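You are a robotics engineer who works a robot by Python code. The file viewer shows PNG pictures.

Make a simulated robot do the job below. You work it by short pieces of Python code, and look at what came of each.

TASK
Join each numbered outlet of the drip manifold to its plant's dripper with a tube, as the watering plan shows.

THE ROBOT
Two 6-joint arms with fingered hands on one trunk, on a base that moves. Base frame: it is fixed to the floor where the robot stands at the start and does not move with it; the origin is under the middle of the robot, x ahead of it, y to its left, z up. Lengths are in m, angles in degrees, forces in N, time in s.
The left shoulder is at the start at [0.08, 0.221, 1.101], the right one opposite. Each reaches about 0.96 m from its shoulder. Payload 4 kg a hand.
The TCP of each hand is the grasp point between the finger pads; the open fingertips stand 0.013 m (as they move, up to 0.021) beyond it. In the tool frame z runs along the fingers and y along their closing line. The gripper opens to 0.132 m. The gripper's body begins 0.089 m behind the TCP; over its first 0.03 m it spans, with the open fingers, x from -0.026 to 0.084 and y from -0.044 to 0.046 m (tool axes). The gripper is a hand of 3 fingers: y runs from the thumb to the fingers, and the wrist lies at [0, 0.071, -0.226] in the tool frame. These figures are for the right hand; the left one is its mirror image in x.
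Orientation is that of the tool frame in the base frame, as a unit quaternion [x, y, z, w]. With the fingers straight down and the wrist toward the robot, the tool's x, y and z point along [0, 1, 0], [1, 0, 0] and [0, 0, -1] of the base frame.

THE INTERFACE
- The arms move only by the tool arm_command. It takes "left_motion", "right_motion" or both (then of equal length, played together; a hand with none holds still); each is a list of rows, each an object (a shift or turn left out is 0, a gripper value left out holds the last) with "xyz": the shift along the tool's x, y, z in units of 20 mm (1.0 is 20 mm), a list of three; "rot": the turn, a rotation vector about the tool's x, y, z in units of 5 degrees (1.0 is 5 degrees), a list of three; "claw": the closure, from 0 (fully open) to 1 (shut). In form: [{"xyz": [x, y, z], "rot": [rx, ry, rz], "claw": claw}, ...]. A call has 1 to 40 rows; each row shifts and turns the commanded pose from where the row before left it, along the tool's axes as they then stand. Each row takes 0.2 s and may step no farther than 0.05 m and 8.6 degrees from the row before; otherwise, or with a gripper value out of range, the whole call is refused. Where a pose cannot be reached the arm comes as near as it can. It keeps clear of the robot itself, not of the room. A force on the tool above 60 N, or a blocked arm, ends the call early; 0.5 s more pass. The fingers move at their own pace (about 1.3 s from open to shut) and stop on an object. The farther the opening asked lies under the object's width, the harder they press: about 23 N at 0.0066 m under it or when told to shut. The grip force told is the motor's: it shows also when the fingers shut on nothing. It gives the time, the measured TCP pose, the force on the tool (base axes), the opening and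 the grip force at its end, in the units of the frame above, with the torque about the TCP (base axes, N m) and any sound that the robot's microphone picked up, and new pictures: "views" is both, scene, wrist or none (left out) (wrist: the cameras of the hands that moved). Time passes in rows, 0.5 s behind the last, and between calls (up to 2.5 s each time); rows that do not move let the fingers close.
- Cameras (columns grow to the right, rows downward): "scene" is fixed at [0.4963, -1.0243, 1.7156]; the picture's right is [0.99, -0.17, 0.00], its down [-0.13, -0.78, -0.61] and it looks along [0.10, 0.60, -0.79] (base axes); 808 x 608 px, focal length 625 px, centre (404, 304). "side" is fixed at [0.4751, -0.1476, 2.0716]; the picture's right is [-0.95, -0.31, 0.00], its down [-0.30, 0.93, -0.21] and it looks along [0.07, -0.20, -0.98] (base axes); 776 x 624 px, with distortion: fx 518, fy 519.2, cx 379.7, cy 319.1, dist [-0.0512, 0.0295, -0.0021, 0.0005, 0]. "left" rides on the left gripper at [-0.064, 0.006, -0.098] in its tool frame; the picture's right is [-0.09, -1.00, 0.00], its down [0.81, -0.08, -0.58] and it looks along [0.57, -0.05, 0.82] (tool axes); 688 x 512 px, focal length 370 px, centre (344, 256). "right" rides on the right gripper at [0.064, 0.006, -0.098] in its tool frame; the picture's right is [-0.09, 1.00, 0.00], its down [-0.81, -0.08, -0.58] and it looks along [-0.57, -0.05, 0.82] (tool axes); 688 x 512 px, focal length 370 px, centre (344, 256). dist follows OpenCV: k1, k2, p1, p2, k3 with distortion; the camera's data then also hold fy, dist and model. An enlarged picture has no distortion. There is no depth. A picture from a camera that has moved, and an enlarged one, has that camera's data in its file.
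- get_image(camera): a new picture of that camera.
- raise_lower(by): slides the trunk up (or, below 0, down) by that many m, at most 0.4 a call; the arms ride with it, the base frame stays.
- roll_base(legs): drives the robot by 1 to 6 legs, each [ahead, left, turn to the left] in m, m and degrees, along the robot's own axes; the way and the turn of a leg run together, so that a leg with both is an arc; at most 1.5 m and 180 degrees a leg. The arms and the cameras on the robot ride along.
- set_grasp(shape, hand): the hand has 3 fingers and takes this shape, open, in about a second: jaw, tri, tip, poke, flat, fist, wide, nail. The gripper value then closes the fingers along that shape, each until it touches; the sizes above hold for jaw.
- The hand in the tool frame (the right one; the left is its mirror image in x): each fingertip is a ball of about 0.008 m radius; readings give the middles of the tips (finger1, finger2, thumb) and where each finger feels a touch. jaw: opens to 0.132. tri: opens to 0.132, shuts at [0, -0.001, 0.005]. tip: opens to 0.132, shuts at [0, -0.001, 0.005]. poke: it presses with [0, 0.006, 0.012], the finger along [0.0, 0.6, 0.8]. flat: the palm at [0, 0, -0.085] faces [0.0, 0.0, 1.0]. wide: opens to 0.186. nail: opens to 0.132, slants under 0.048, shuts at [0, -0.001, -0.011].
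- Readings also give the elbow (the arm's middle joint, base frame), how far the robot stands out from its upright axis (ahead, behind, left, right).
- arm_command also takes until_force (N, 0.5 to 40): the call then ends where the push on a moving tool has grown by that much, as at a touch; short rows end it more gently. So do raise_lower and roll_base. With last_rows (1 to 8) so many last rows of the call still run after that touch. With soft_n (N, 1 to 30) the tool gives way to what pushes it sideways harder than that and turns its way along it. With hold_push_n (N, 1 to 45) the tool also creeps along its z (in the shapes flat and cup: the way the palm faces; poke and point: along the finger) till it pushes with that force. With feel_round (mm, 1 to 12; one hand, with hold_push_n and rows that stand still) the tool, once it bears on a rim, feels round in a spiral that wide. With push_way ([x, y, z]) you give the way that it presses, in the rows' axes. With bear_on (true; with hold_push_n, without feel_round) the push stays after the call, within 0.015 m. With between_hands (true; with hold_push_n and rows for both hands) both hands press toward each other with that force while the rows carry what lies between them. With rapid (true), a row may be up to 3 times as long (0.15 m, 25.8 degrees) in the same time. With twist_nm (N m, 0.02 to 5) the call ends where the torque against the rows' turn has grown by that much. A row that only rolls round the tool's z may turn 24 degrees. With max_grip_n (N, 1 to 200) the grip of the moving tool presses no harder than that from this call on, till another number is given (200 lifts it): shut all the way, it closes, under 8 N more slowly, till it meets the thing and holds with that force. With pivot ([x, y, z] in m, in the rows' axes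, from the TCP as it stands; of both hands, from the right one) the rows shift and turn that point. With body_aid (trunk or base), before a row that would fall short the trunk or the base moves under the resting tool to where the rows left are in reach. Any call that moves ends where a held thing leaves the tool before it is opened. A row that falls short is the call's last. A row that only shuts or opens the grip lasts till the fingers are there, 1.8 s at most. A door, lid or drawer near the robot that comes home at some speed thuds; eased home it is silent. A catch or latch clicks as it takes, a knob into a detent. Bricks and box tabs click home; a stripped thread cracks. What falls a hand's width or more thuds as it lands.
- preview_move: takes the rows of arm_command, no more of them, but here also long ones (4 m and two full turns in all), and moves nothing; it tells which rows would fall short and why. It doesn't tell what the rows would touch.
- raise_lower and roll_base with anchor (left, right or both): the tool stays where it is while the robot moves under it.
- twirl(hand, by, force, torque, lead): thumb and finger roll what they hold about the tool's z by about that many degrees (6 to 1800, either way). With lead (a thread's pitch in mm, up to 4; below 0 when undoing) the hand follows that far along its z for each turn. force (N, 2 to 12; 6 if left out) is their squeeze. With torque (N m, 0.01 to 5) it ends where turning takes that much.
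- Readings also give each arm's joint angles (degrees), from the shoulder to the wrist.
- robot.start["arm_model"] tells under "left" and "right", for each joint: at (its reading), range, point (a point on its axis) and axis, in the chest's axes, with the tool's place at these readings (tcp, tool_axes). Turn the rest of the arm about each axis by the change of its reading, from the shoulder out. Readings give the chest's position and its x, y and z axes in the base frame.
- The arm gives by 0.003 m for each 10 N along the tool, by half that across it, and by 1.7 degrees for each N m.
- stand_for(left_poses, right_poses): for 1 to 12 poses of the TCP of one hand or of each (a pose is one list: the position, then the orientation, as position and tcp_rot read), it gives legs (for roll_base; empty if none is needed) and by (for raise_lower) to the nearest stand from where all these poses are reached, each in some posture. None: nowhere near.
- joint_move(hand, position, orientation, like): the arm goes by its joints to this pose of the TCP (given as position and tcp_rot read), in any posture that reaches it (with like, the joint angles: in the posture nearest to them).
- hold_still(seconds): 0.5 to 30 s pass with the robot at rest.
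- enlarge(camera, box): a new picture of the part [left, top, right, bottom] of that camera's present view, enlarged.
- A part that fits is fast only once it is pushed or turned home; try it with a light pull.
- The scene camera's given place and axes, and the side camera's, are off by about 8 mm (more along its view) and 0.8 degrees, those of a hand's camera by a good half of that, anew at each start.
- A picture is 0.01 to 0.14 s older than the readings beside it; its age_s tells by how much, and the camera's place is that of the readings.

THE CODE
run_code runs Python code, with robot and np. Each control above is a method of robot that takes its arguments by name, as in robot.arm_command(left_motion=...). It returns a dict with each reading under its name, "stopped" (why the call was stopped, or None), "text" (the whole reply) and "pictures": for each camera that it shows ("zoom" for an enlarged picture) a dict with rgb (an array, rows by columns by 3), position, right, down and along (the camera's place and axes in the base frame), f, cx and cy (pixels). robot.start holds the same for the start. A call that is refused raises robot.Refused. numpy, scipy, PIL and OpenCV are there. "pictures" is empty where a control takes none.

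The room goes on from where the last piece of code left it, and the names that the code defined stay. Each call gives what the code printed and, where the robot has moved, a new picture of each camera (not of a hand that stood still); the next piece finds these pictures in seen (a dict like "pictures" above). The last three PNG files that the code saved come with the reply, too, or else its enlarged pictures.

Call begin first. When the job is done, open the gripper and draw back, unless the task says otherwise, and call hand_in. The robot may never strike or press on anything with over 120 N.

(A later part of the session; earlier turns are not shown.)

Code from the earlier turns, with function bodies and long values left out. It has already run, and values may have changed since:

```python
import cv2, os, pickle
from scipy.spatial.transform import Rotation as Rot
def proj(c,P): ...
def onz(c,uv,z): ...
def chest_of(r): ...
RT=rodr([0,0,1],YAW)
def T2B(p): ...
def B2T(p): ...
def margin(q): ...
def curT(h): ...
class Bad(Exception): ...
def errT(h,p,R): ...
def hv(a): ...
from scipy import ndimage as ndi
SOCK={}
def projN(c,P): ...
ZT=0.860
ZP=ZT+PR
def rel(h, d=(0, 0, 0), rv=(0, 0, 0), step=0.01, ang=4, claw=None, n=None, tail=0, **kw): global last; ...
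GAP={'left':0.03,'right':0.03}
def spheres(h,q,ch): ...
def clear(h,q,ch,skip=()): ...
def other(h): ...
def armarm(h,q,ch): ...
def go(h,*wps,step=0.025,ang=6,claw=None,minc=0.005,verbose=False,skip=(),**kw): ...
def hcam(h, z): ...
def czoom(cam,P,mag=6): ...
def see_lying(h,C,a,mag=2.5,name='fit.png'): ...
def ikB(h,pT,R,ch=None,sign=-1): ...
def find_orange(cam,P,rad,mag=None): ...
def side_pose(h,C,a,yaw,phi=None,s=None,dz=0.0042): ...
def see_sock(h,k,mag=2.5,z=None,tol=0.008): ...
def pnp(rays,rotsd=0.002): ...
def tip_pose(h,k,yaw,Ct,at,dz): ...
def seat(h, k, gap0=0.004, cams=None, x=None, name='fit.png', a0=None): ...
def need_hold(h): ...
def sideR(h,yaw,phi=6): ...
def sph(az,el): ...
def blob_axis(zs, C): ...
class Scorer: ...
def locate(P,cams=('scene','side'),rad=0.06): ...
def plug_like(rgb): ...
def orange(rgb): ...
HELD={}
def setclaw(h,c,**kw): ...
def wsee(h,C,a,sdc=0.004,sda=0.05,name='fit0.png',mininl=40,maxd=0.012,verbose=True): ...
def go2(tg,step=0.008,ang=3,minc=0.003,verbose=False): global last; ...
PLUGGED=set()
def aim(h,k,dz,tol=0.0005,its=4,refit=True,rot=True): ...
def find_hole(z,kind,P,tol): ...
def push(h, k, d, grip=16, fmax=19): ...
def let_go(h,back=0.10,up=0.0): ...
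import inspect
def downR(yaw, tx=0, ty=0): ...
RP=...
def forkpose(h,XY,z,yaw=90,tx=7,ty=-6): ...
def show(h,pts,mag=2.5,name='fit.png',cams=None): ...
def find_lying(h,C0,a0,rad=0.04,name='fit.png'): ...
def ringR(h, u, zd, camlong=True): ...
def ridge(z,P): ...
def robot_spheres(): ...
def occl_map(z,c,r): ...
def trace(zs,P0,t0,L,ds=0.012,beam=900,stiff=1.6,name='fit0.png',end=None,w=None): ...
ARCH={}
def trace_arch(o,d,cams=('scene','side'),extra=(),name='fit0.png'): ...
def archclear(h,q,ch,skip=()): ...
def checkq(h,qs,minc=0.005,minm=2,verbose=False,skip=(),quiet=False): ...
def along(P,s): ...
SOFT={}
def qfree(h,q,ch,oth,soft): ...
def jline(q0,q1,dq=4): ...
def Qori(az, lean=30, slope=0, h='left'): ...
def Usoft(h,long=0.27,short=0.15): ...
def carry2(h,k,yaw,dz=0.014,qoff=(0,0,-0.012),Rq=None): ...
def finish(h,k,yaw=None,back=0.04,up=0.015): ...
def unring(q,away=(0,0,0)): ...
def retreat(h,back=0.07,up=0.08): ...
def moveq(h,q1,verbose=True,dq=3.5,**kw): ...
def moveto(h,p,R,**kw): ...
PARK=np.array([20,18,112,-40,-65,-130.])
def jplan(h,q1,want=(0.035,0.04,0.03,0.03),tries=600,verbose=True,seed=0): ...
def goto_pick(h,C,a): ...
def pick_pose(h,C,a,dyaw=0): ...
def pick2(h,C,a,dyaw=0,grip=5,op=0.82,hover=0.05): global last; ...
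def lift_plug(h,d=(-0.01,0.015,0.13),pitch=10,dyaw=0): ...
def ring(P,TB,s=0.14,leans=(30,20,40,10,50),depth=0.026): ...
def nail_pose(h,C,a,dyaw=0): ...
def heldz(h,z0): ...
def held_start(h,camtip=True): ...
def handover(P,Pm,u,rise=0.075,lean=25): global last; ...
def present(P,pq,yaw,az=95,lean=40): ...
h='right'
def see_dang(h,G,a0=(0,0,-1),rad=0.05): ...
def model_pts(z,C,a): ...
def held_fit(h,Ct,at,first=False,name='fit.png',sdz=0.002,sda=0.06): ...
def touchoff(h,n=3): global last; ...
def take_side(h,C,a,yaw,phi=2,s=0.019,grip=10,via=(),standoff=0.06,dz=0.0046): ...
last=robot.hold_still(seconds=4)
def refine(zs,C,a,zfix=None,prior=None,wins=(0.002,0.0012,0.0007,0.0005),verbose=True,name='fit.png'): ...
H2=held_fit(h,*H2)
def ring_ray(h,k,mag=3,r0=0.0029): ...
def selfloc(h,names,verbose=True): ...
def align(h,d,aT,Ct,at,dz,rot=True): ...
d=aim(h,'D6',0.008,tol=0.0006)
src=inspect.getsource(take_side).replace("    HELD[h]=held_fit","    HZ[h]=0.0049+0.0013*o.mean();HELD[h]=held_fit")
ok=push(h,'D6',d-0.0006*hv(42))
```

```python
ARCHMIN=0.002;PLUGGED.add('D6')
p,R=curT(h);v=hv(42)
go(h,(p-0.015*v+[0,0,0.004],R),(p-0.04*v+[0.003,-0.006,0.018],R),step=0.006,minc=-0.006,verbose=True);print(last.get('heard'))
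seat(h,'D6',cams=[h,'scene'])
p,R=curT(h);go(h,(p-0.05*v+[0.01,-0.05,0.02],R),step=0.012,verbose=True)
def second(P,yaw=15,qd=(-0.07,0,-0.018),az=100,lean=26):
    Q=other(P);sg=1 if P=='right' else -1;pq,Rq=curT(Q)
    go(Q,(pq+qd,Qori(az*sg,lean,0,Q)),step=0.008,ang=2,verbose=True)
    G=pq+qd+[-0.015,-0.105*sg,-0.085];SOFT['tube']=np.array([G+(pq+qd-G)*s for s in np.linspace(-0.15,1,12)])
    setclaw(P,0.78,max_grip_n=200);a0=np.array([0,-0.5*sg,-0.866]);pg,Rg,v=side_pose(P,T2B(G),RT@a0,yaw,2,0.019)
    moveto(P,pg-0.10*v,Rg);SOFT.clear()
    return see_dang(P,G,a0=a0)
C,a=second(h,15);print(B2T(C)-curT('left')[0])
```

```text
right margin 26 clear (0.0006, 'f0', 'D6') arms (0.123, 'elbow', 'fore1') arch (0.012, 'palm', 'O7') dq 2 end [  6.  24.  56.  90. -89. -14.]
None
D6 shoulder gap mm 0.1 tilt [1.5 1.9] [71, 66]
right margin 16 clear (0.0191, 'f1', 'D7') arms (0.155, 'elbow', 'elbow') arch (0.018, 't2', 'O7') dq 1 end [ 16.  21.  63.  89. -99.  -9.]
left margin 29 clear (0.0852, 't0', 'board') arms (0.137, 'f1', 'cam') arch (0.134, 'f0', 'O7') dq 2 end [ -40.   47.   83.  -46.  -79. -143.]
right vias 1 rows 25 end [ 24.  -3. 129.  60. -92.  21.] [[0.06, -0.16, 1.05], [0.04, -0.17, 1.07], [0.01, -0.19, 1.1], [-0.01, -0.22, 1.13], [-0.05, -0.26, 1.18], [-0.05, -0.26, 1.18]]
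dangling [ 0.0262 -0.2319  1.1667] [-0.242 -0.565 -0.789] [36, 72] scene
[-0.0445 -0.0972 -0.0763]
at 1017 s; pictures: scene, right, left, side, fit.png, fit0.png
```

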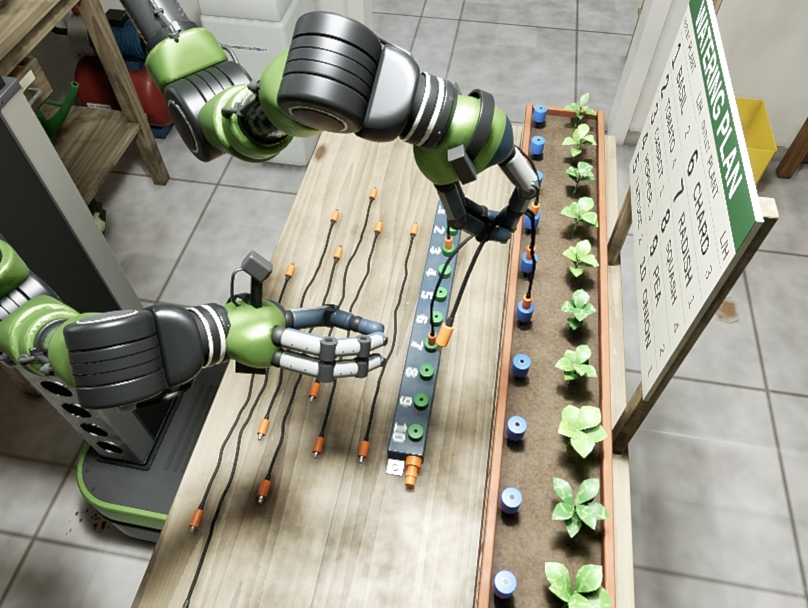

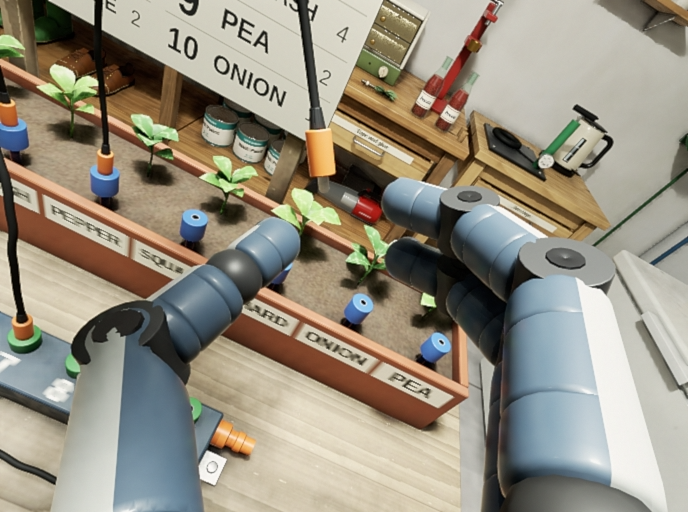

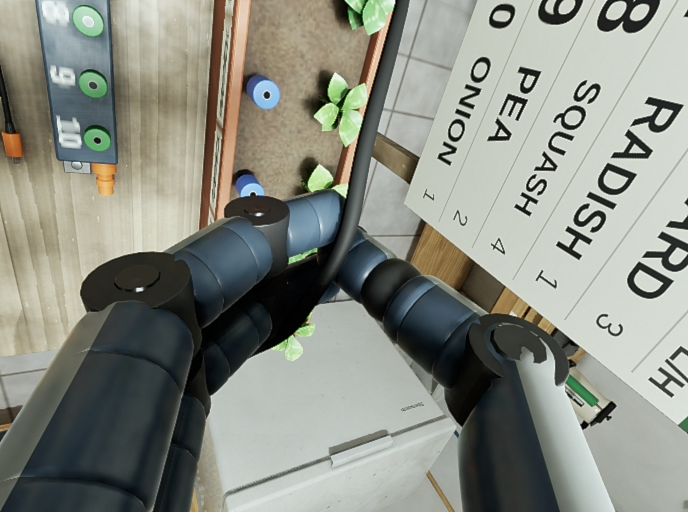

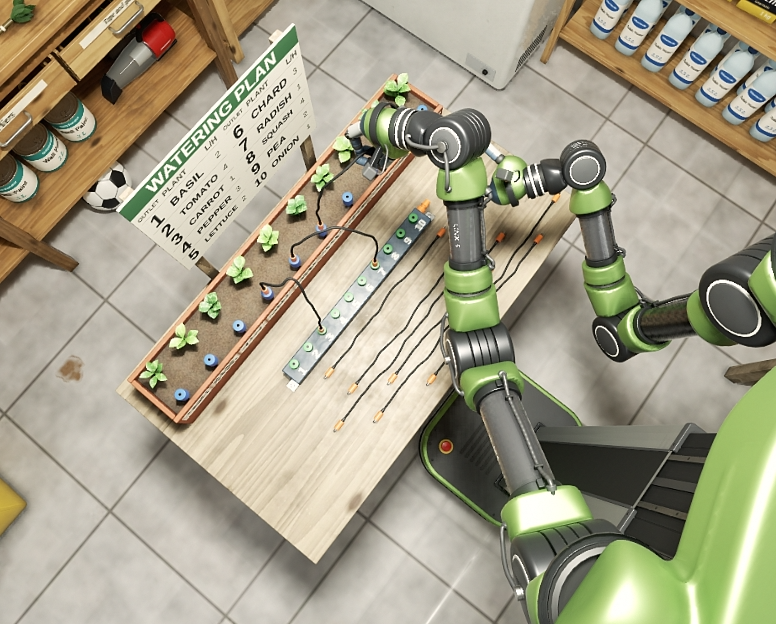

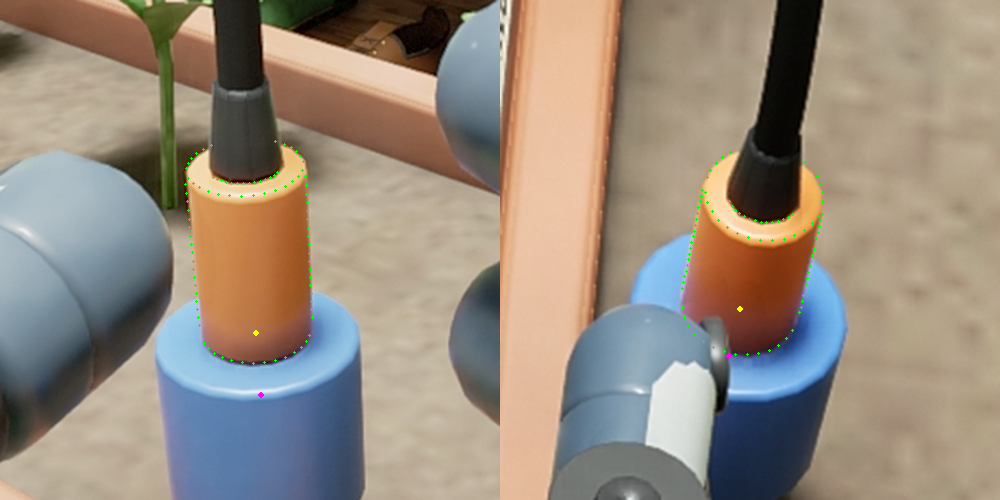

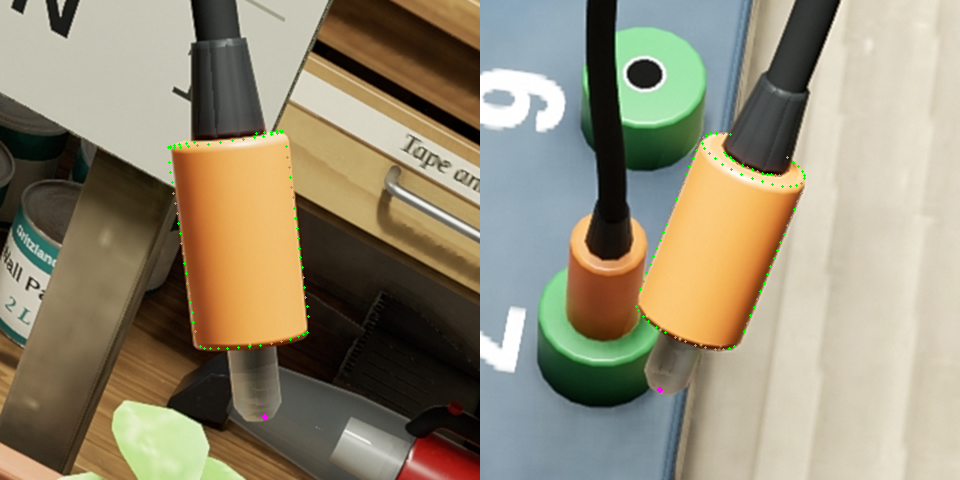

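```python
ch=chest_of(last)
for yaw in (10,20,30):
    pg,Rg,v=side_pose(h,C,a,yaw,2,0.019);print(yaw,[(np.round(q),armarm(h,q,ch)[0]) for q in (ikB(h,pg,Rg),ikB(h,pg-0.05*v,Rg))])
for yaw in (-5,0,5,10,15,20):
    pt,Rt=tip_pose(h,'O4',yaw,np.array([-0.008,0.001,0.0047]),np.array([-0.998,0,0.03]),0.0);q=ikB(h,pt,Rt);print(yaw,np.round(q),clear(h,q,ch,skip=('f0','t0')),archclear(h,q,ch))
take_side(h,C,a,20,standoff=0.05)
```

```text
10 [(array([  8.,   7., 125.,  36., -89.,  41.]), 0.047), (array([  9.,   2., 134.,  37., -93.,  43.]), 0.053)]
20 [(array([ 12.,  12., 122.,  45., -99.,  40.]), 0.047), (array([  14.,    8.,  131.,   47., -104.,   43.]), 0.043)]
30 [(array([  15.,   17.,  117.,   53., -109.,   40.]), 0.05), (array([  19.,   15.,  125.,   57., -114.,   44.]), 0.039)]
-5 [ -41.    6.   66. -163.  -17. -105.] (0.0105, 'f1', 'outl') (0.007, 't1', 'O3')
0 [-38.   5.  68. 170. -17. -79.] (0.0093, 'f1', 'outl') (0.01, 't1', 'O3')
5 [-35.   4.  69. 145. -19. -56.] (0.0084, 'f1', 'outl') (0.012, 't0', 'O3')
10 [-32.   3.  70. 128. -25. -41.] (0.008, 'f1', 'outl') (0.014, 't0', 'O3')
15 [-29.   3.  70. 118. -31. -31.] (0.008, 'f1', 'outl') (0.016, 't0', 'O3')
20 [-25.   4.  69. 111. -38. -26.] (0.007, 'wrist', 'table') (0.017, 't0', 'O3')
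right margin 11 clear (0.1836, 'elbow', 'table') arms (0.043, 'cam', 'wrist') arch (0.168, 't1', 'O7') dq 7 end [  14.    8.  131.   47. -104.   43.]
plug C [ 0.0276 -0.2309  1.1667] a [-0.267 -0.541 -0.797] inl [68] [0.68]
offset in tool axes [ 0.8 -0.2  1.3] [69]
offset in tool axes [0.  0.1 0.7] [67]
offset in tool axes [-1.1  0.5 -0.7] [67]
offset in tool axes [-0.1 -0.3 -0.3] [68]
touch depth mm (upper,lower,thumb) [-1.3 -0.9 -0.3]
held C [-7.8  0.5  3.9] a [-0.998 -0.064  0.027] tip [-27.8  -0.8   4.5] 44
at 1024 s; pictures: scene, right, side, fit0.png, fit.png
```

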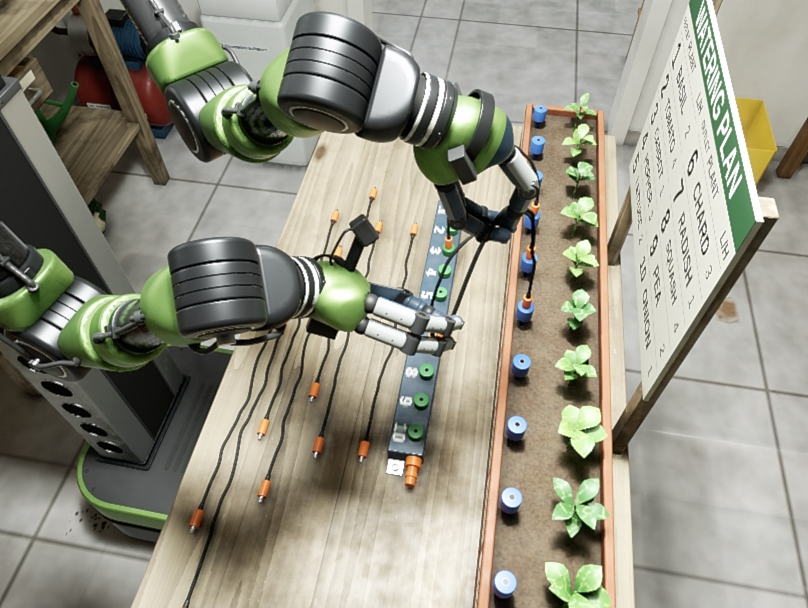

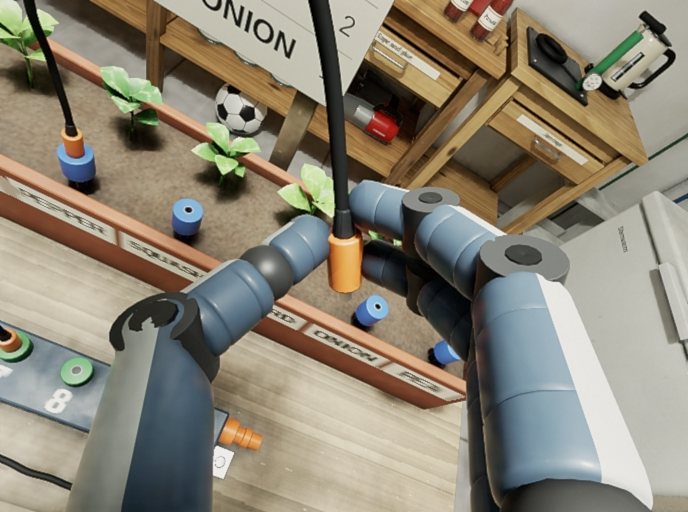

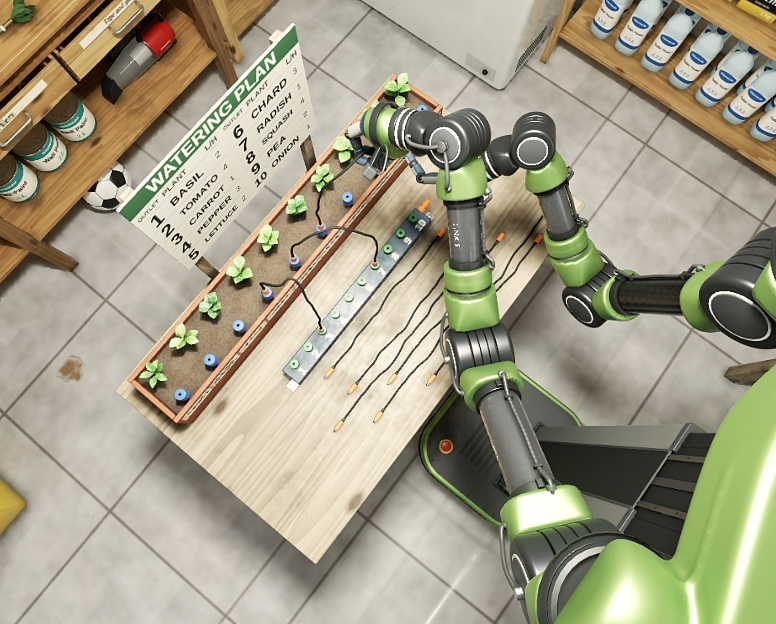

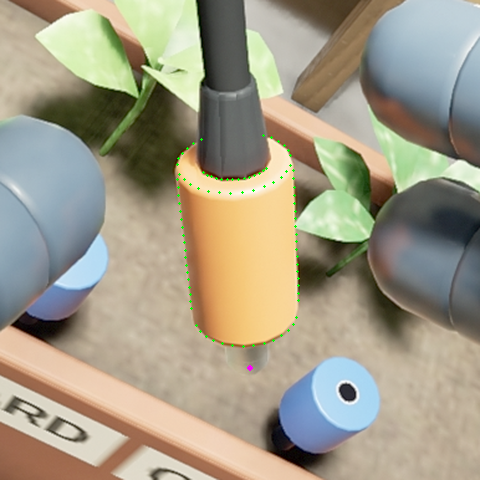

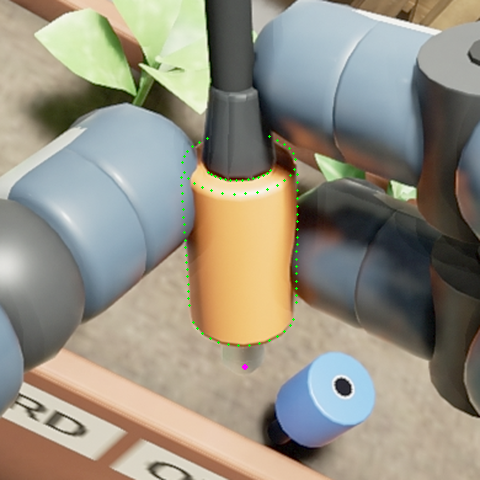

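```python
def unring(q,away=(0,0,0),c=0.62):
    setclaw(q,c,n=3,max_grip_n=200);p,R=curT(q)
    go(q,(p-0.03*R[:,2]-[0,0,0.006],R),(p-0.07*R[:,2]+np.array(away)*0.3,R),(p-0.075*R[:,2]+away,R),step=0.01,verbose=True);print('heard',last.get('heard'))
def to_outlet(h,k,yaw,via=()):
    pt,Rt=tip_pose(h,k,yaw,*HELD[h],0.014)
    go(h,*[(np.array(p,float),Rt) for p in via],(pt+[-0.015,0,0.045],Rt),(pt+[0,0,0.015],Rt),(pt,Rt),step=0.01,ang=3,verbose=True,minc=0.003);need_hold(h)
    if last.get('heard'): raise Bad(last['heard'])
    return aim(h,k,0.008,tol=0.0006)
unring('left',(0.01,0.07,0.0));need_hold(h)
p,R=curT(h);SOFT['tube']=np.array([p*(1-s)+B2T(SOCK['D6'])*s+[0,0,0.55*s*(1-s)+0.03] for s in np.linspace(0,1,15)])
moveq('left',PARK);SOFT.clear()
d=to_outlet(h,'O4',15,via=[[-0.035,-0.15,1.15],[-0.06,-0.05,1.13],[-0.055,0.03,1.09],[-0.035,0.07,1.04]])
```

```text
left margin 17 clear (0.1272, 't2', 'board') arms (0.032, 'f2', 'cam') arch (0.132, 'f0', 'O7') dq 1 end [ -36.   47.   98.  -42.  -88. -155.]
heard None
left vias 0 rows 22 end [  20.   18.  112.  -40.  -65. -130.] [[0.06, -0.04, 1.3], [0.1, 0.09, 1.26], [0.11, 0.23, 1.22], [0.08, 0.36, 1.19], [0.03, 0.48, 1.16], [0.01, 0.51, 1.15]]
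right margin 19 clear (0.023, 'f0', 'outl') arms (0.212, 'ring', 'elbow') arch (0.024, 't0', 'O3') dq 3 end [-28.   2.  74. 108. -29. -25.]
held C [-8.   0.4  4. ] a [-0.998 -0.065  0.019] tip [-28.   -0.9   4.4] 41
selfloc ['O4', 'O1', 'O2', 'O6'] [-1.2  1.7 -1.3] [-0.11  0.01 -0.01]
tip-hole [-1.7 -2.5 11.6] tilt [-0.6 -0.6]
selfloc ['O4', 'O1', 'O2', 'O6'] [-0.1  1.2  0.1] [-0.16 -0.   -0.07]
tip-hole [ 0.8 -1.   7. ] tilt [ 0. -0.]
held C [-8.1  0.4  4. ] a [-0.998 -0.064  0.018] tip [-28.   -0.9   4.4] 44
selfloc ['O4', 'O1', 'O2', 'O6'] [ 0.4  0.7 -0.5] [-0.09 -0.   -0.14]
tip-hole [-0.2  0.5  8.3] tilt [ 0.1 -0.1]
at 1050 s; pictures: scene, right, left, side, fit.png
```

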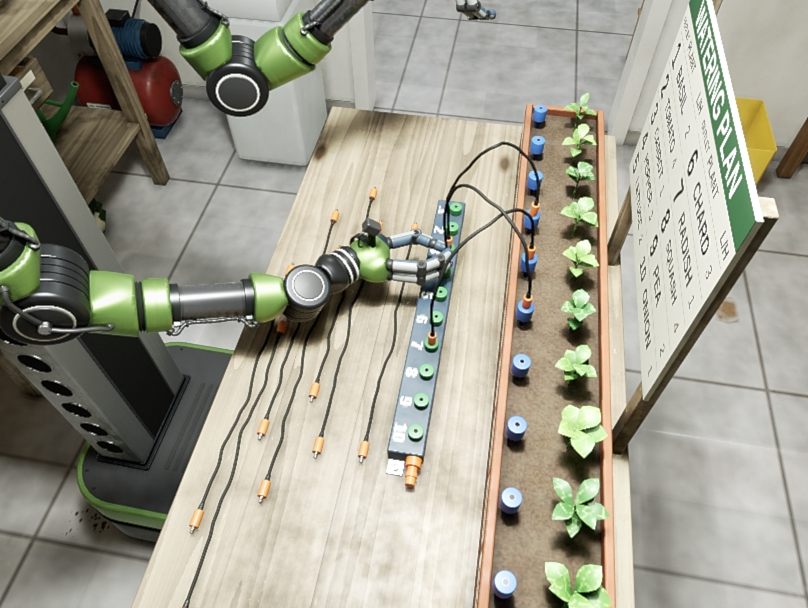

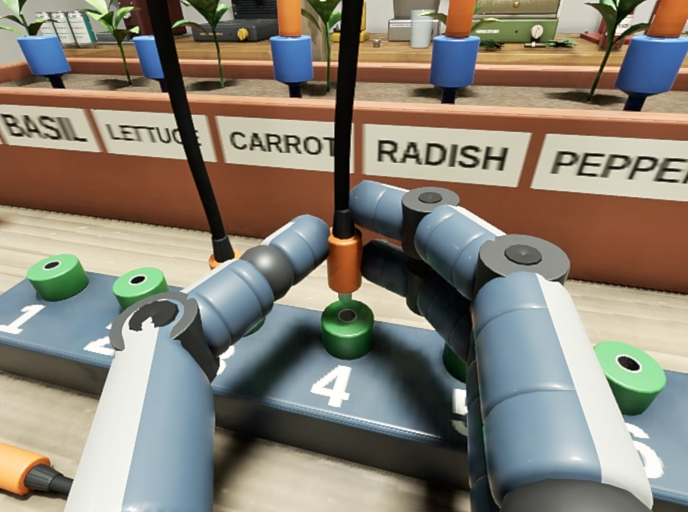

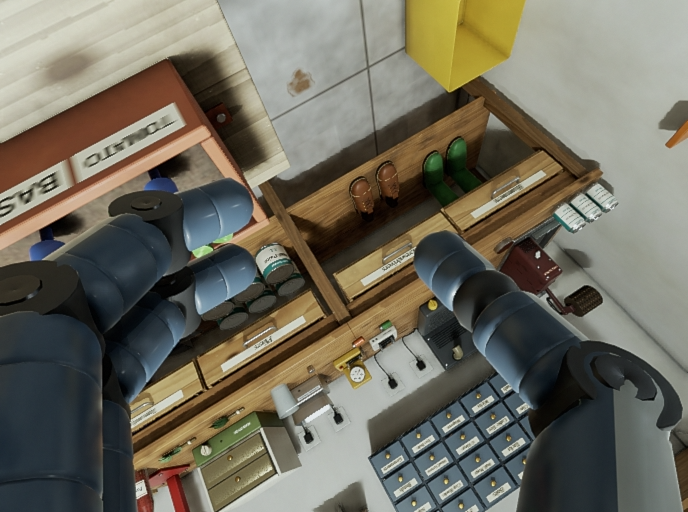

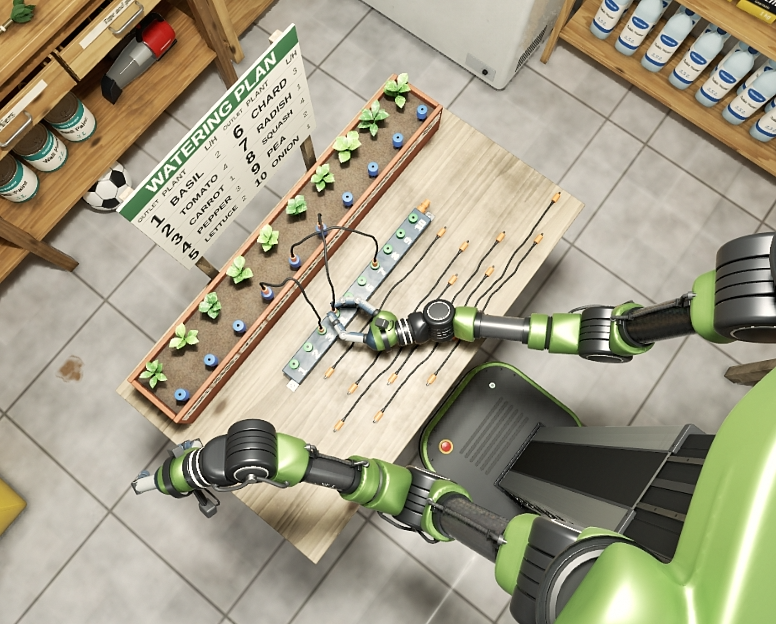

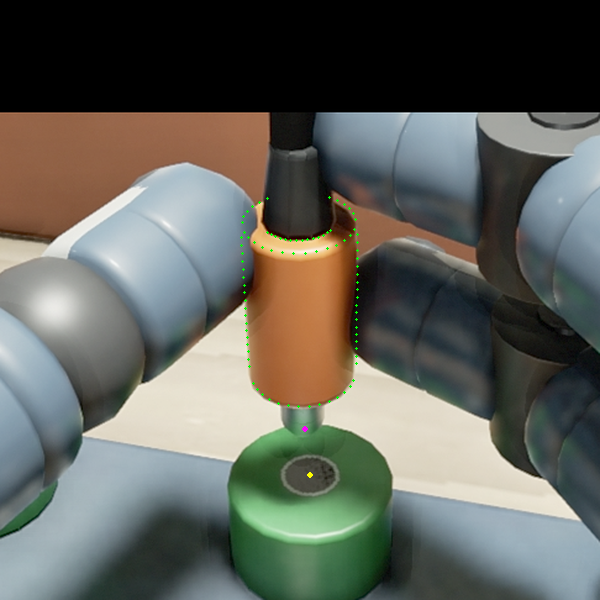

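```python
ok=push(h,'O4',d)
if ok:
    finish(h,'O4');seat(h,'O4',cams=[h,'scene']);retreat(h)
    for o,dd in (('O4','D6'),('O7','D5')): trace_arch(o,dd,cams=('scene','side','right'),name='fit0.png' if o=='O4' else None)
    print(np.round(ARCH['O4'][::4],3))
```

```text
depth,Fz,Fxy [(-2.4, 0.4, 0.3), (-0.0, -0.9, 0.9), (1.0, 1.5, 2.0), (2.0, 2.6, 1.6), (3.0, 4.7, 0.9), (4.6, 5.6, 0.4), (4.2, 7.2, 1.1), (5.2, 10.1, 0.5), (5.6, 9.3, 1.8), (6.6, 11.7, 0.8), (8.8, 8.4, 0.9)] snap
pressed 10.8 left [0.8 1.6 1.3] None
heard None None
O4 shoulder gap mm -0.4 tilt [0.6 0.1] [67, 49]
right margin 43 clear (0.0182, 'wrist', 'table') arms (0.186, 'ring', 'elbow') arch (0.059, 't0', 'O3') dq 5 end [-33. -17. 104.  88. -22.  -2.]
trace score 2.99
trace score 2.91
[[-0.006  0.079  0.936]
 [-0.008  0.075  0.984]
 [-0.008  0.067  1.031]
 [-0.001  0.057  1.077]
 [ 0.021  0.037  1.113]
 [ 0.055  0.005  1.124]
 [ 0.091 -0.022  1.112]
 [ 0.113 -0.04   1.075]
 [ 0.124 -0.044  1.029]]
at 1067 s; pictures: scene, right, side, fit.png, fit0.png
```

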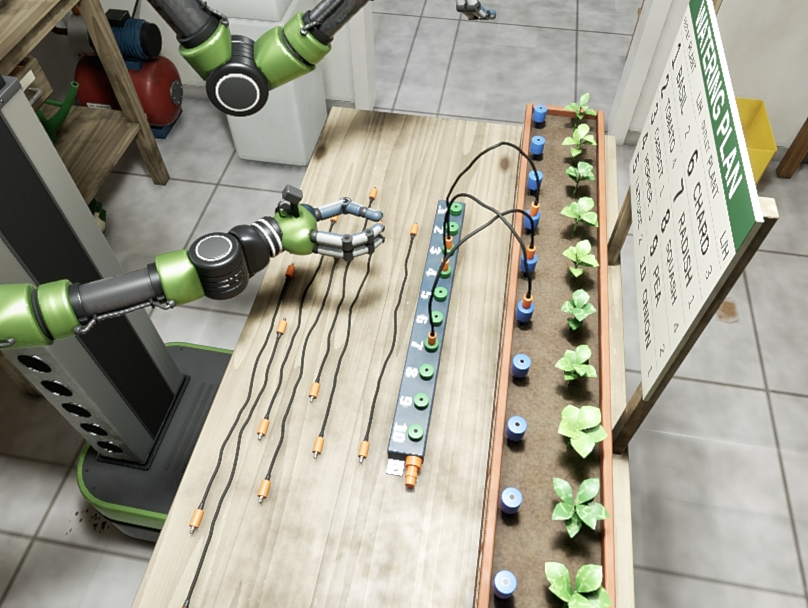

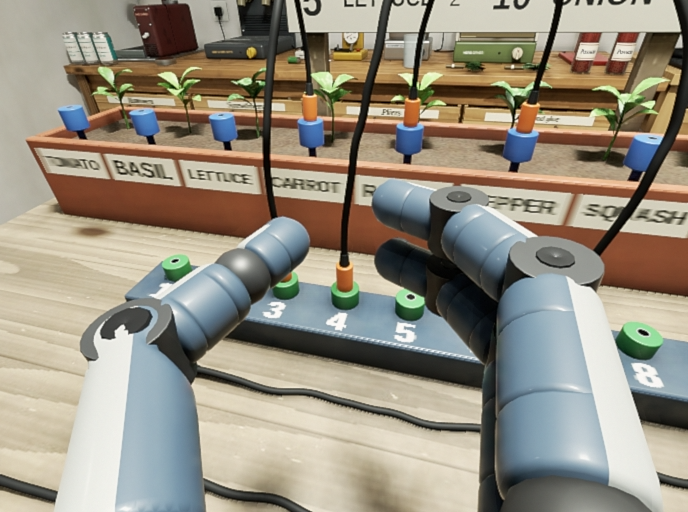

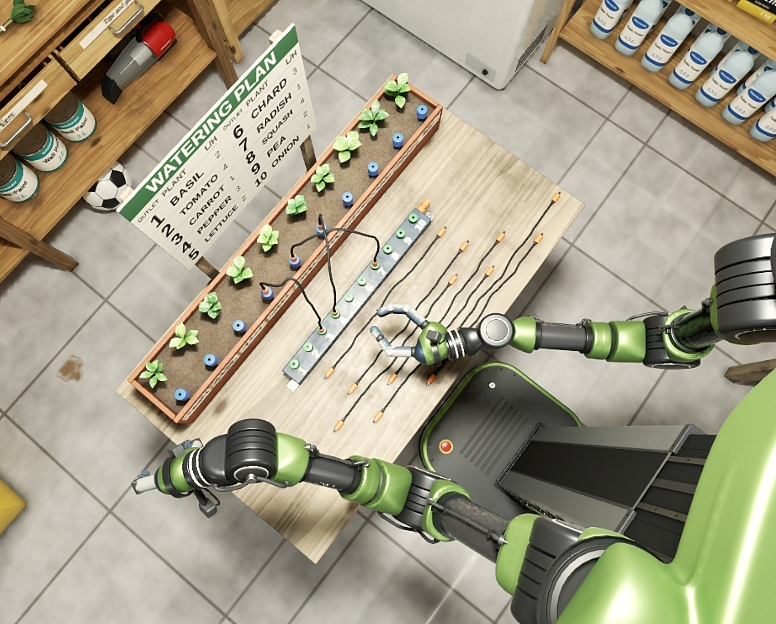

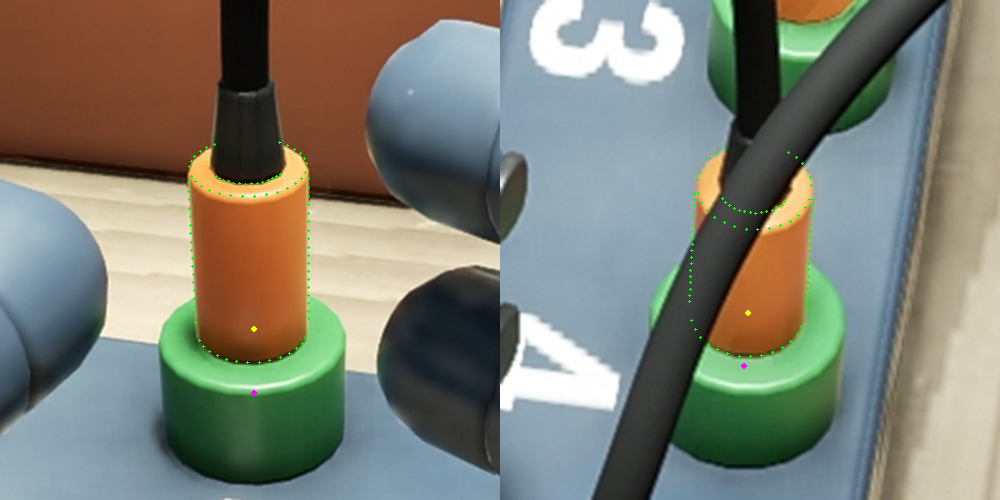

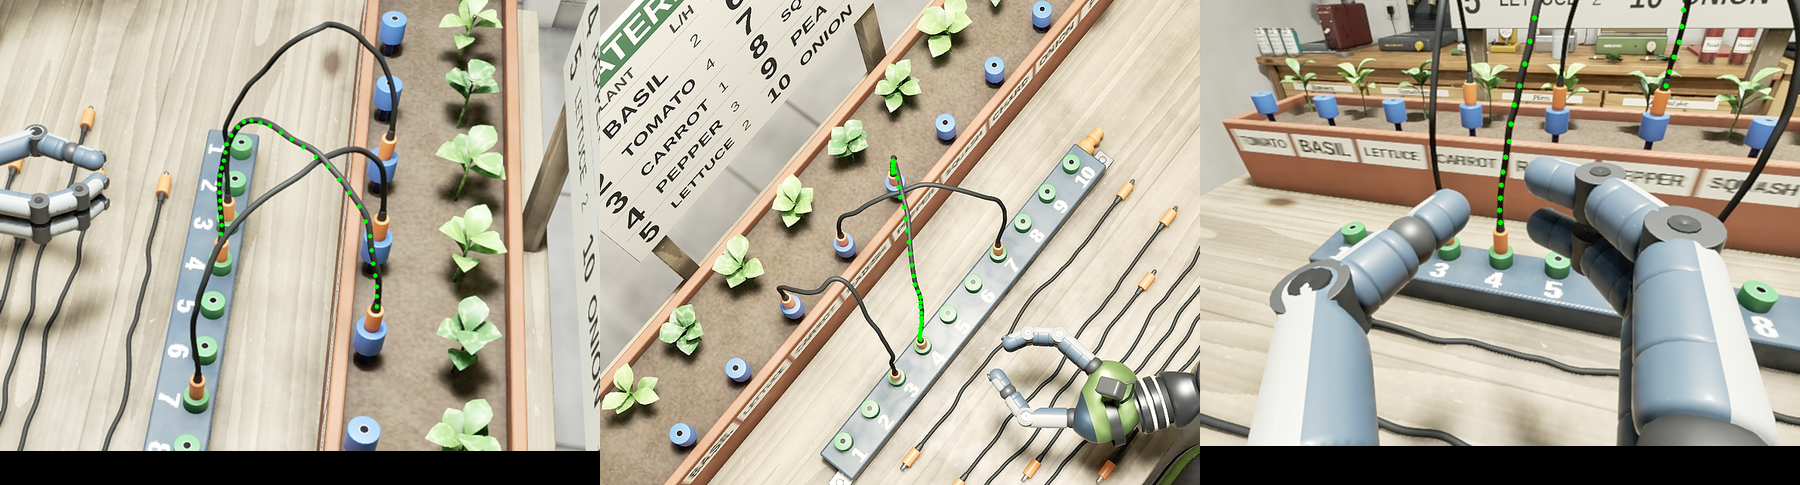

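```python
def lying(XY,sg=-1):
    # plug near table XY whose tip points along sg*Y; from the fixed cameras
    G=T2B([XY[0],XY[1],ZP]);Cs=[];zs=[]
    for c in ('scene','side'):
        z,bl=find_orange(c,G,0.025)
        if bl: Cs.append(min([onz(z,b,ZP+0.001) for b in bl],key=lambda p:np.linalg.norm(p-G)));zs.append(c)
    if not Cs: raise Bad('no plug')
    C=np.mean(Cs,0);C[2]=ZP
    return refine([czoom(c,C,6) for c in zs],C,RT@[0,sg,0.],zfix=ZP,name=None,verbose=False)
def lying_tube(C,a,name='fit0.png'):
    P0=C-a*0.02;return trace([czoom(c,P0-a*0.15,2.2) for c in ('scene','side')],P0,-a,0.30,name=name,stiff=2.5)
def wait_pose(P,C,a,TB,dyaw=0,s=0.142,verbose=True):
    Q=other(P);ch=chest_of(last);pts=np.array([along(TB,x)[0] for x in np.linspace(0.07,0.21,8)]);CT=B2T(C)
    u=(along(TB,0.24)[0]-CT)*[1,1,0];u/=np.linalg.norm(u);n=np.array([-u[1],u[0],0]);off=((pts-CT)@n).mean()
    Pm=CT+u*(s+0.015)+n*off*0.8;Pm[2]=ZT+0.060;az=np.degrees(np.arctan2(u[1],u[0]))
    g0=dict(GAP);GAP[Q]=0.066;GAP[P]=0.024;pg,Rg=pick_pose(P,C,a,dyaw);qP=[ikB(P,pg+[0,0,dz],Rg) for dz in (0,0.09)];oth=[spheres(P,q,ch)[1:] for q in qP];soft=np.vstack(list(ARCH.values()));best=None
    for lean in (15,5,25,-5,35,-15):
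        for sl in (20,30,12):
            Rq=Qori(az,lean,sl,Q);pq=Pm+0.026*Rq[:,2];qs=[ikB(Q,pq+[0,0,dz],Rq) for dz in (0,0.07,0.13)]
            if any(q is None for q in qs) or np.abs(np.diff(qs,axis=0)).max()>70: continue
            f=np.min([qfree(Q,q,ch,o,soft) for q in qs for o in oth],0)
            sc=min(min(min(margin(q),abs(q[4])-8) for q in qs)/400,f[0]*4,f[1]/1.8,f[2],f[3],0.025)
            if best is None or sc>best[0]+1e-6: best=(sc,lean,sl,pq,Rq,qs[0],f)
    GAP.update(g0)
    if verbose: print('pick',np.round(qP[0]),round(min(margin(q) for q in qP)),'| wait score %.3f lean %d slope %d'%best[:3],np.round(best[3],3),np.round(best[5]),np.round(best[6],3),'az',round(az))
    return best[0],best[3],best[4],az
setclaw('right',0.82);moveq('right',[35,5,110,60,-70,90])
LY={}
for k,xy in RP.items():
    if k=='A': continue
    try:
        C,a=lying(xy);TB=lying_tube(C,a,name=None);LY[k]=(C,a,TB);print(k,np.round(B2T(C),3),np.round(RT.T@a,2),refine.inl);wait_pose('right',C,a,TB)
    except Exception as e: print(k,'fail',e)
```

```text
right vias 2 rows 44 end [ 35.   5. 110.  60. -70.  90.] [[-0.1, 0.05, 1.03], [-0.01, -0.03, 1.17], [0.01, -0.16, 1.13], [-0.03, -0.29, 1.05], [-0.02, -0.43, 1.06]]
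trace score 1.89
t1 [-0.075 -0.246  0.866] [ 0. -1.  0.] [56, 66]
pick [  3.   2.  99.   3. -60. 176.] -4 | wait score -0.007 lean 15 slope 30 [-0.065 -0.101  0.898] [ -33.    3.   92.  -24.  -36. -118.] [-0.001  0.07  -0.007  0.009] az 90
trace score 1.87
t2 [-0.14  -0.251  0.866] [ 0.01 -1.    0.  ] [54, 68]
pick [  4.  -8. 109.   4. -61. 174.] -3 | wait score 0.025 lean -15 slope 20 [-0.151 -0.103  0.897] [ -32.   10.   92.    1.  -71. -141.] [0.014 0.07  0.054 0.035] az 92
trace score 1.82
t3 [-0.169 -0.165  0.867] [ 0. -1.  0.] [56, 68]
pick [ -11.  -12.  113.   -8.  -61. -168.] 2 | wait score 0.025 lean -15 slope 30 [-0.18  -0.021  0.898] [ -19.   -2.  103.   18.  -69. -154.] [0.017 0.07  0.086 0.029] az 92
trace score 1.71
t4 [-0.198 -0.326  0.867] [ 0.01 -1.    0.  ] [66]
pick [ 21. -14. 115.  16. -63. 156.] 12 | wait score -0.001 lean -15 slope 12 [-0.208 -0.175  0.895] [ -47.   13.   89.  -12.  -77. -127.] [ 0.013  0.062  0.128 -0.001] az 92
trace score 1.83
t5 [-0.228 -0.237  0.867] [ 0. -1.  0.] [56, 65]
pick [  3. -22. 121.   3. -58. 175.] -4 | wait score -0.009 lean -15 slope 30 [-0.238 -0.093  0.898] [ -33.   -5.  106.    9.  -65. -139.] [ 0.017  0.071  0.139 -0.009] az 92
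trace score 1.68
t6 [-0.275 -0.381  0.867] [-0. -1.  0.] [65]
pick [ 39. -20. 119.  26. -68. 138.] 14 | wait score -0.039 lean -15 slope 12 [-0.279 -0.229  0.895] [ -58.   14.   88.  -15.  -79. -119.] [ 0.013  0.068  0.214 -0.039] az 90
trace score 1.73
t7 [-0.248 -0.499  0.867] [ 0.01 -1.    0.  ] [66]
pick [ 51.  -4. 105.  32. -76. 127.] 26 | wait score 0.010 lean -15 slope 12 [-0.258 -0.348  0.895] [ -62.   34.   58.  -19.  -71. -109.] [0.013 0.051 0.267 0.01 ] az 92
at 1078 s; pictures: scene, right, side, 1642_zoom.png, 1643_zoom.png, 1644_zoom.png
```

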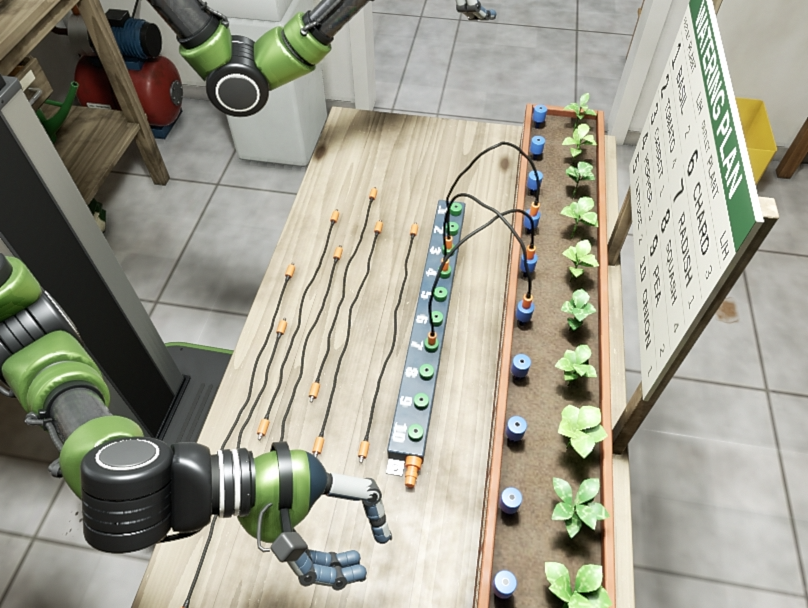

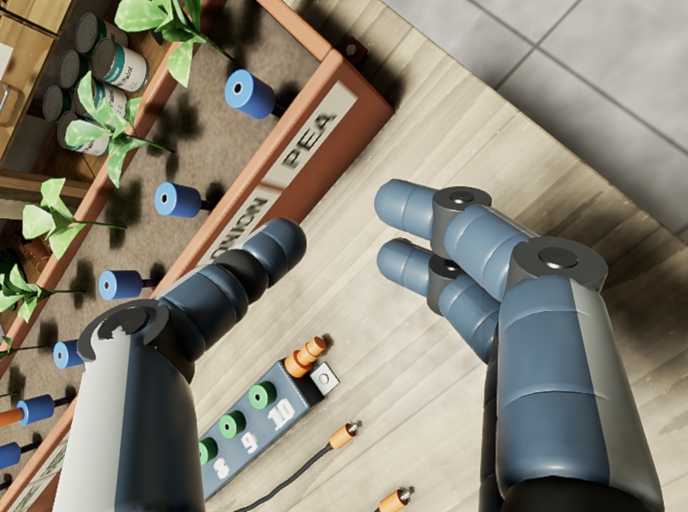

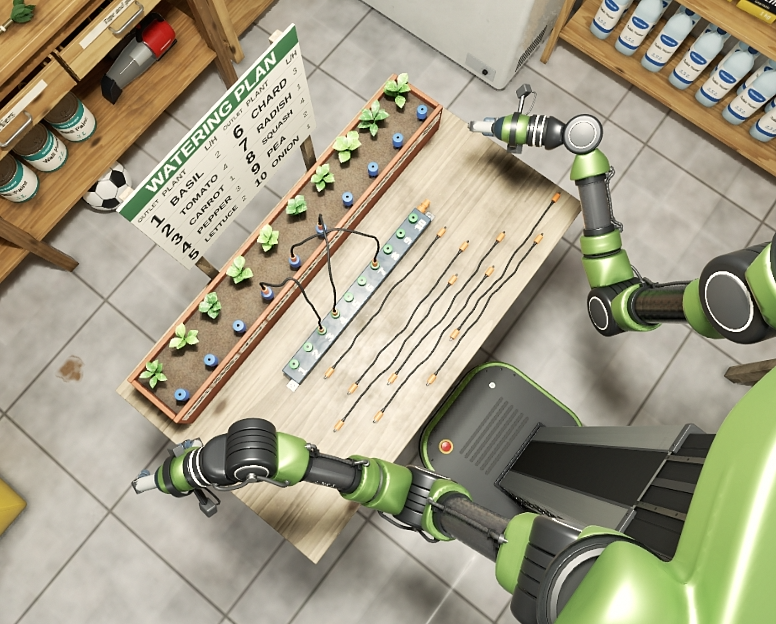

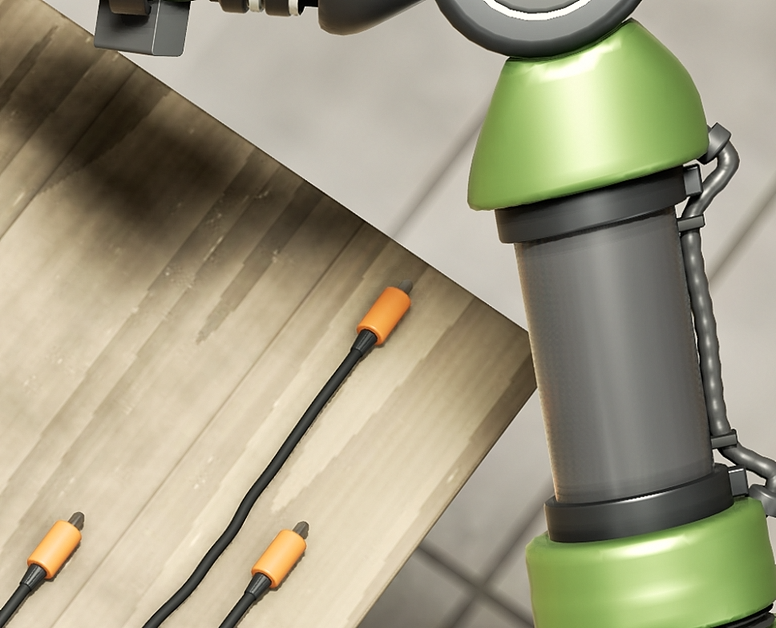

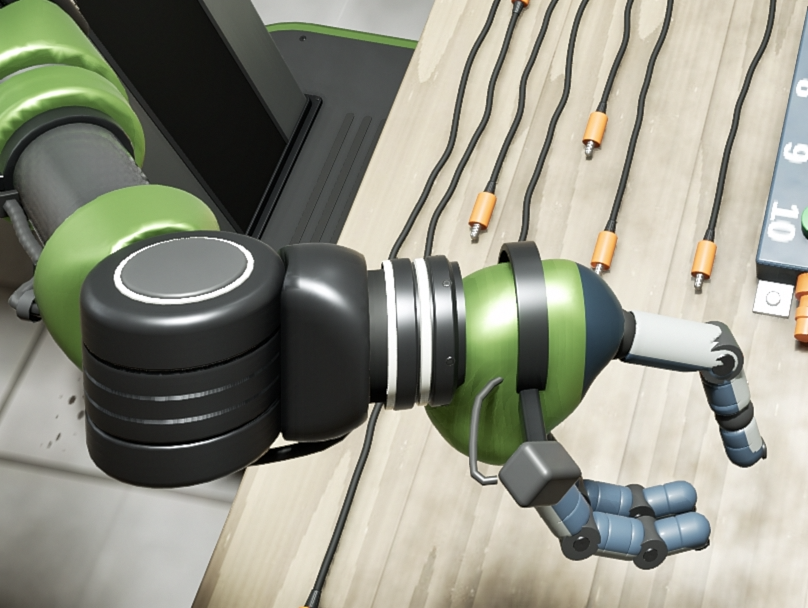

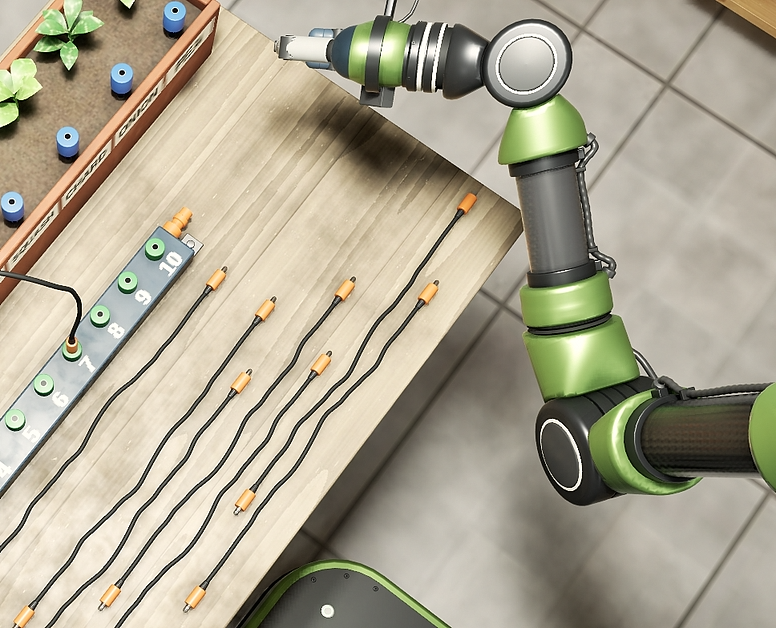

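```python
exec(inspect.getsource(qfree).replace('-0.19','-0.13'))
def setup_pick(P,C,a,TB,dyaw=0,op=0.82):
    Q=other(P);sc,pq,Rq,az=wait_pose(P,C,a,TB,dyaw)
    if sc<0.01: raise Bad('no wait pose')
    pg,Rg=pick_pose(P,C,a,dyaw)
    for dz in (0,0.1):
        q=ikB(P,pg+[0,0,dz],Rg)
        if q is None or margin(q)<3: raise Bad('pick pose %s'%(None if q is None else np.round(q)))
    setclaw(P,op,max_grip_n=200);setclaw(Q,0.5,max_grip_n=200)
    moveto(P,pg+[0,0,0.08],Rg);moveto(Q,pq+[0,0,0.07],Rq)
    go(P,(pg+[0,0,0.045],Rg),step=0.015)
    C,a=find_lying(P,C,a,rad=0.02);pg,Rg=pick_pose(P,C,a,dyaw)
    go(P,(pg+[0,0,0.012],Rg),step=0.008,ang=3,minc=0.002)
    go(Q,(pq,Rq),step=0.01,verbose=True)
    C,a=see_lying(P,C,a);pg,Rg=pick_pose(P,C,a,dyaw)
    go(P,(pg+[0,0,0.006],Rg),step=0.004,ang=3,minc=0.002)
    C,a=see_lying(P,C,a);pg,Rg=pick_pose(P,C,a,dyaw);e,er=errT(P,pg+[0,0,0.006],Rg);print('err',e,er)
    if np.abs(e[:2]).max()>0.7 or np.abs(er).max()>1.5: rel(P,[-e[0]/1000,-e[1]/1000,-0.002],-er,step=0.003)
    rel(P,[0,0,-0.012],step=0.001,until_force=3)
    if curT(P)[0][2]>0.8765: raise Bad('stopped high %.4f'%curT(P)[0][2])
    return az
az=setup_pick('right',*LY['t4'])
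```

```text
pick [ 21. -14. 115.  16. -63. 156.] 12 | wait score 0.025 lean -5 slope 20 [-0.204 -0.178  0.896] [ -48.    7.   95.  -17.  -66. -120.] [0.02  0.072 0.135 0.034] az 92
right vias 0 rows 25 end [ 21. -12. 126.  14. -77. 160.] [[-0.03, -0.42, 1.05], [-0.07, -0.39, 1.01], [-0.11, -0.37, 0.98], [-0.16, -0.34, 0.96], [-0.2, -0.33, 0.96], [-0.2, -0.33, 0.96]]
left vias 1 rows 32 end [ -48.    9.  104.  -16.  -77. -124.] [[0.01, 0.47, 1.14], [-0.01, 0.26, 1.04], [-0.13, 0.09, 0.96], [-0.17, -0.04, 0.95], [-0.2, -0.18, 0.97]]
refined C [-0.1981 -0.327   0.8665] a [ 0.005 -1.     0.   ] inl [55]
left margin 41 clear (0.0205, 't0', 'table') arms (0.087, 'wrist', 'wrist') arch (0.137, 't2', 'O7') dq 2 end [ -48.    6.   95.  -17.  -66. -121.]
refined C [-0.1971 -0.3261  0.8665] a [ 0.009 -1.    -0.   ] inl [57]
refined C [-0.1974 -0.3264  0.8665] a [ 0.003 -1.    -0.   ] inl [61]
err [ 0.5  0.5 -0.1] [ 0.09 -0.07  0.07]
stopped: stopped in row 10 (right hand): the force on the tool changed by as much as was asked; the commanded pose now lies on the row's line, as far along as the tool got
at 1099 s; pictures: scene, right, left, side, fit.png
```

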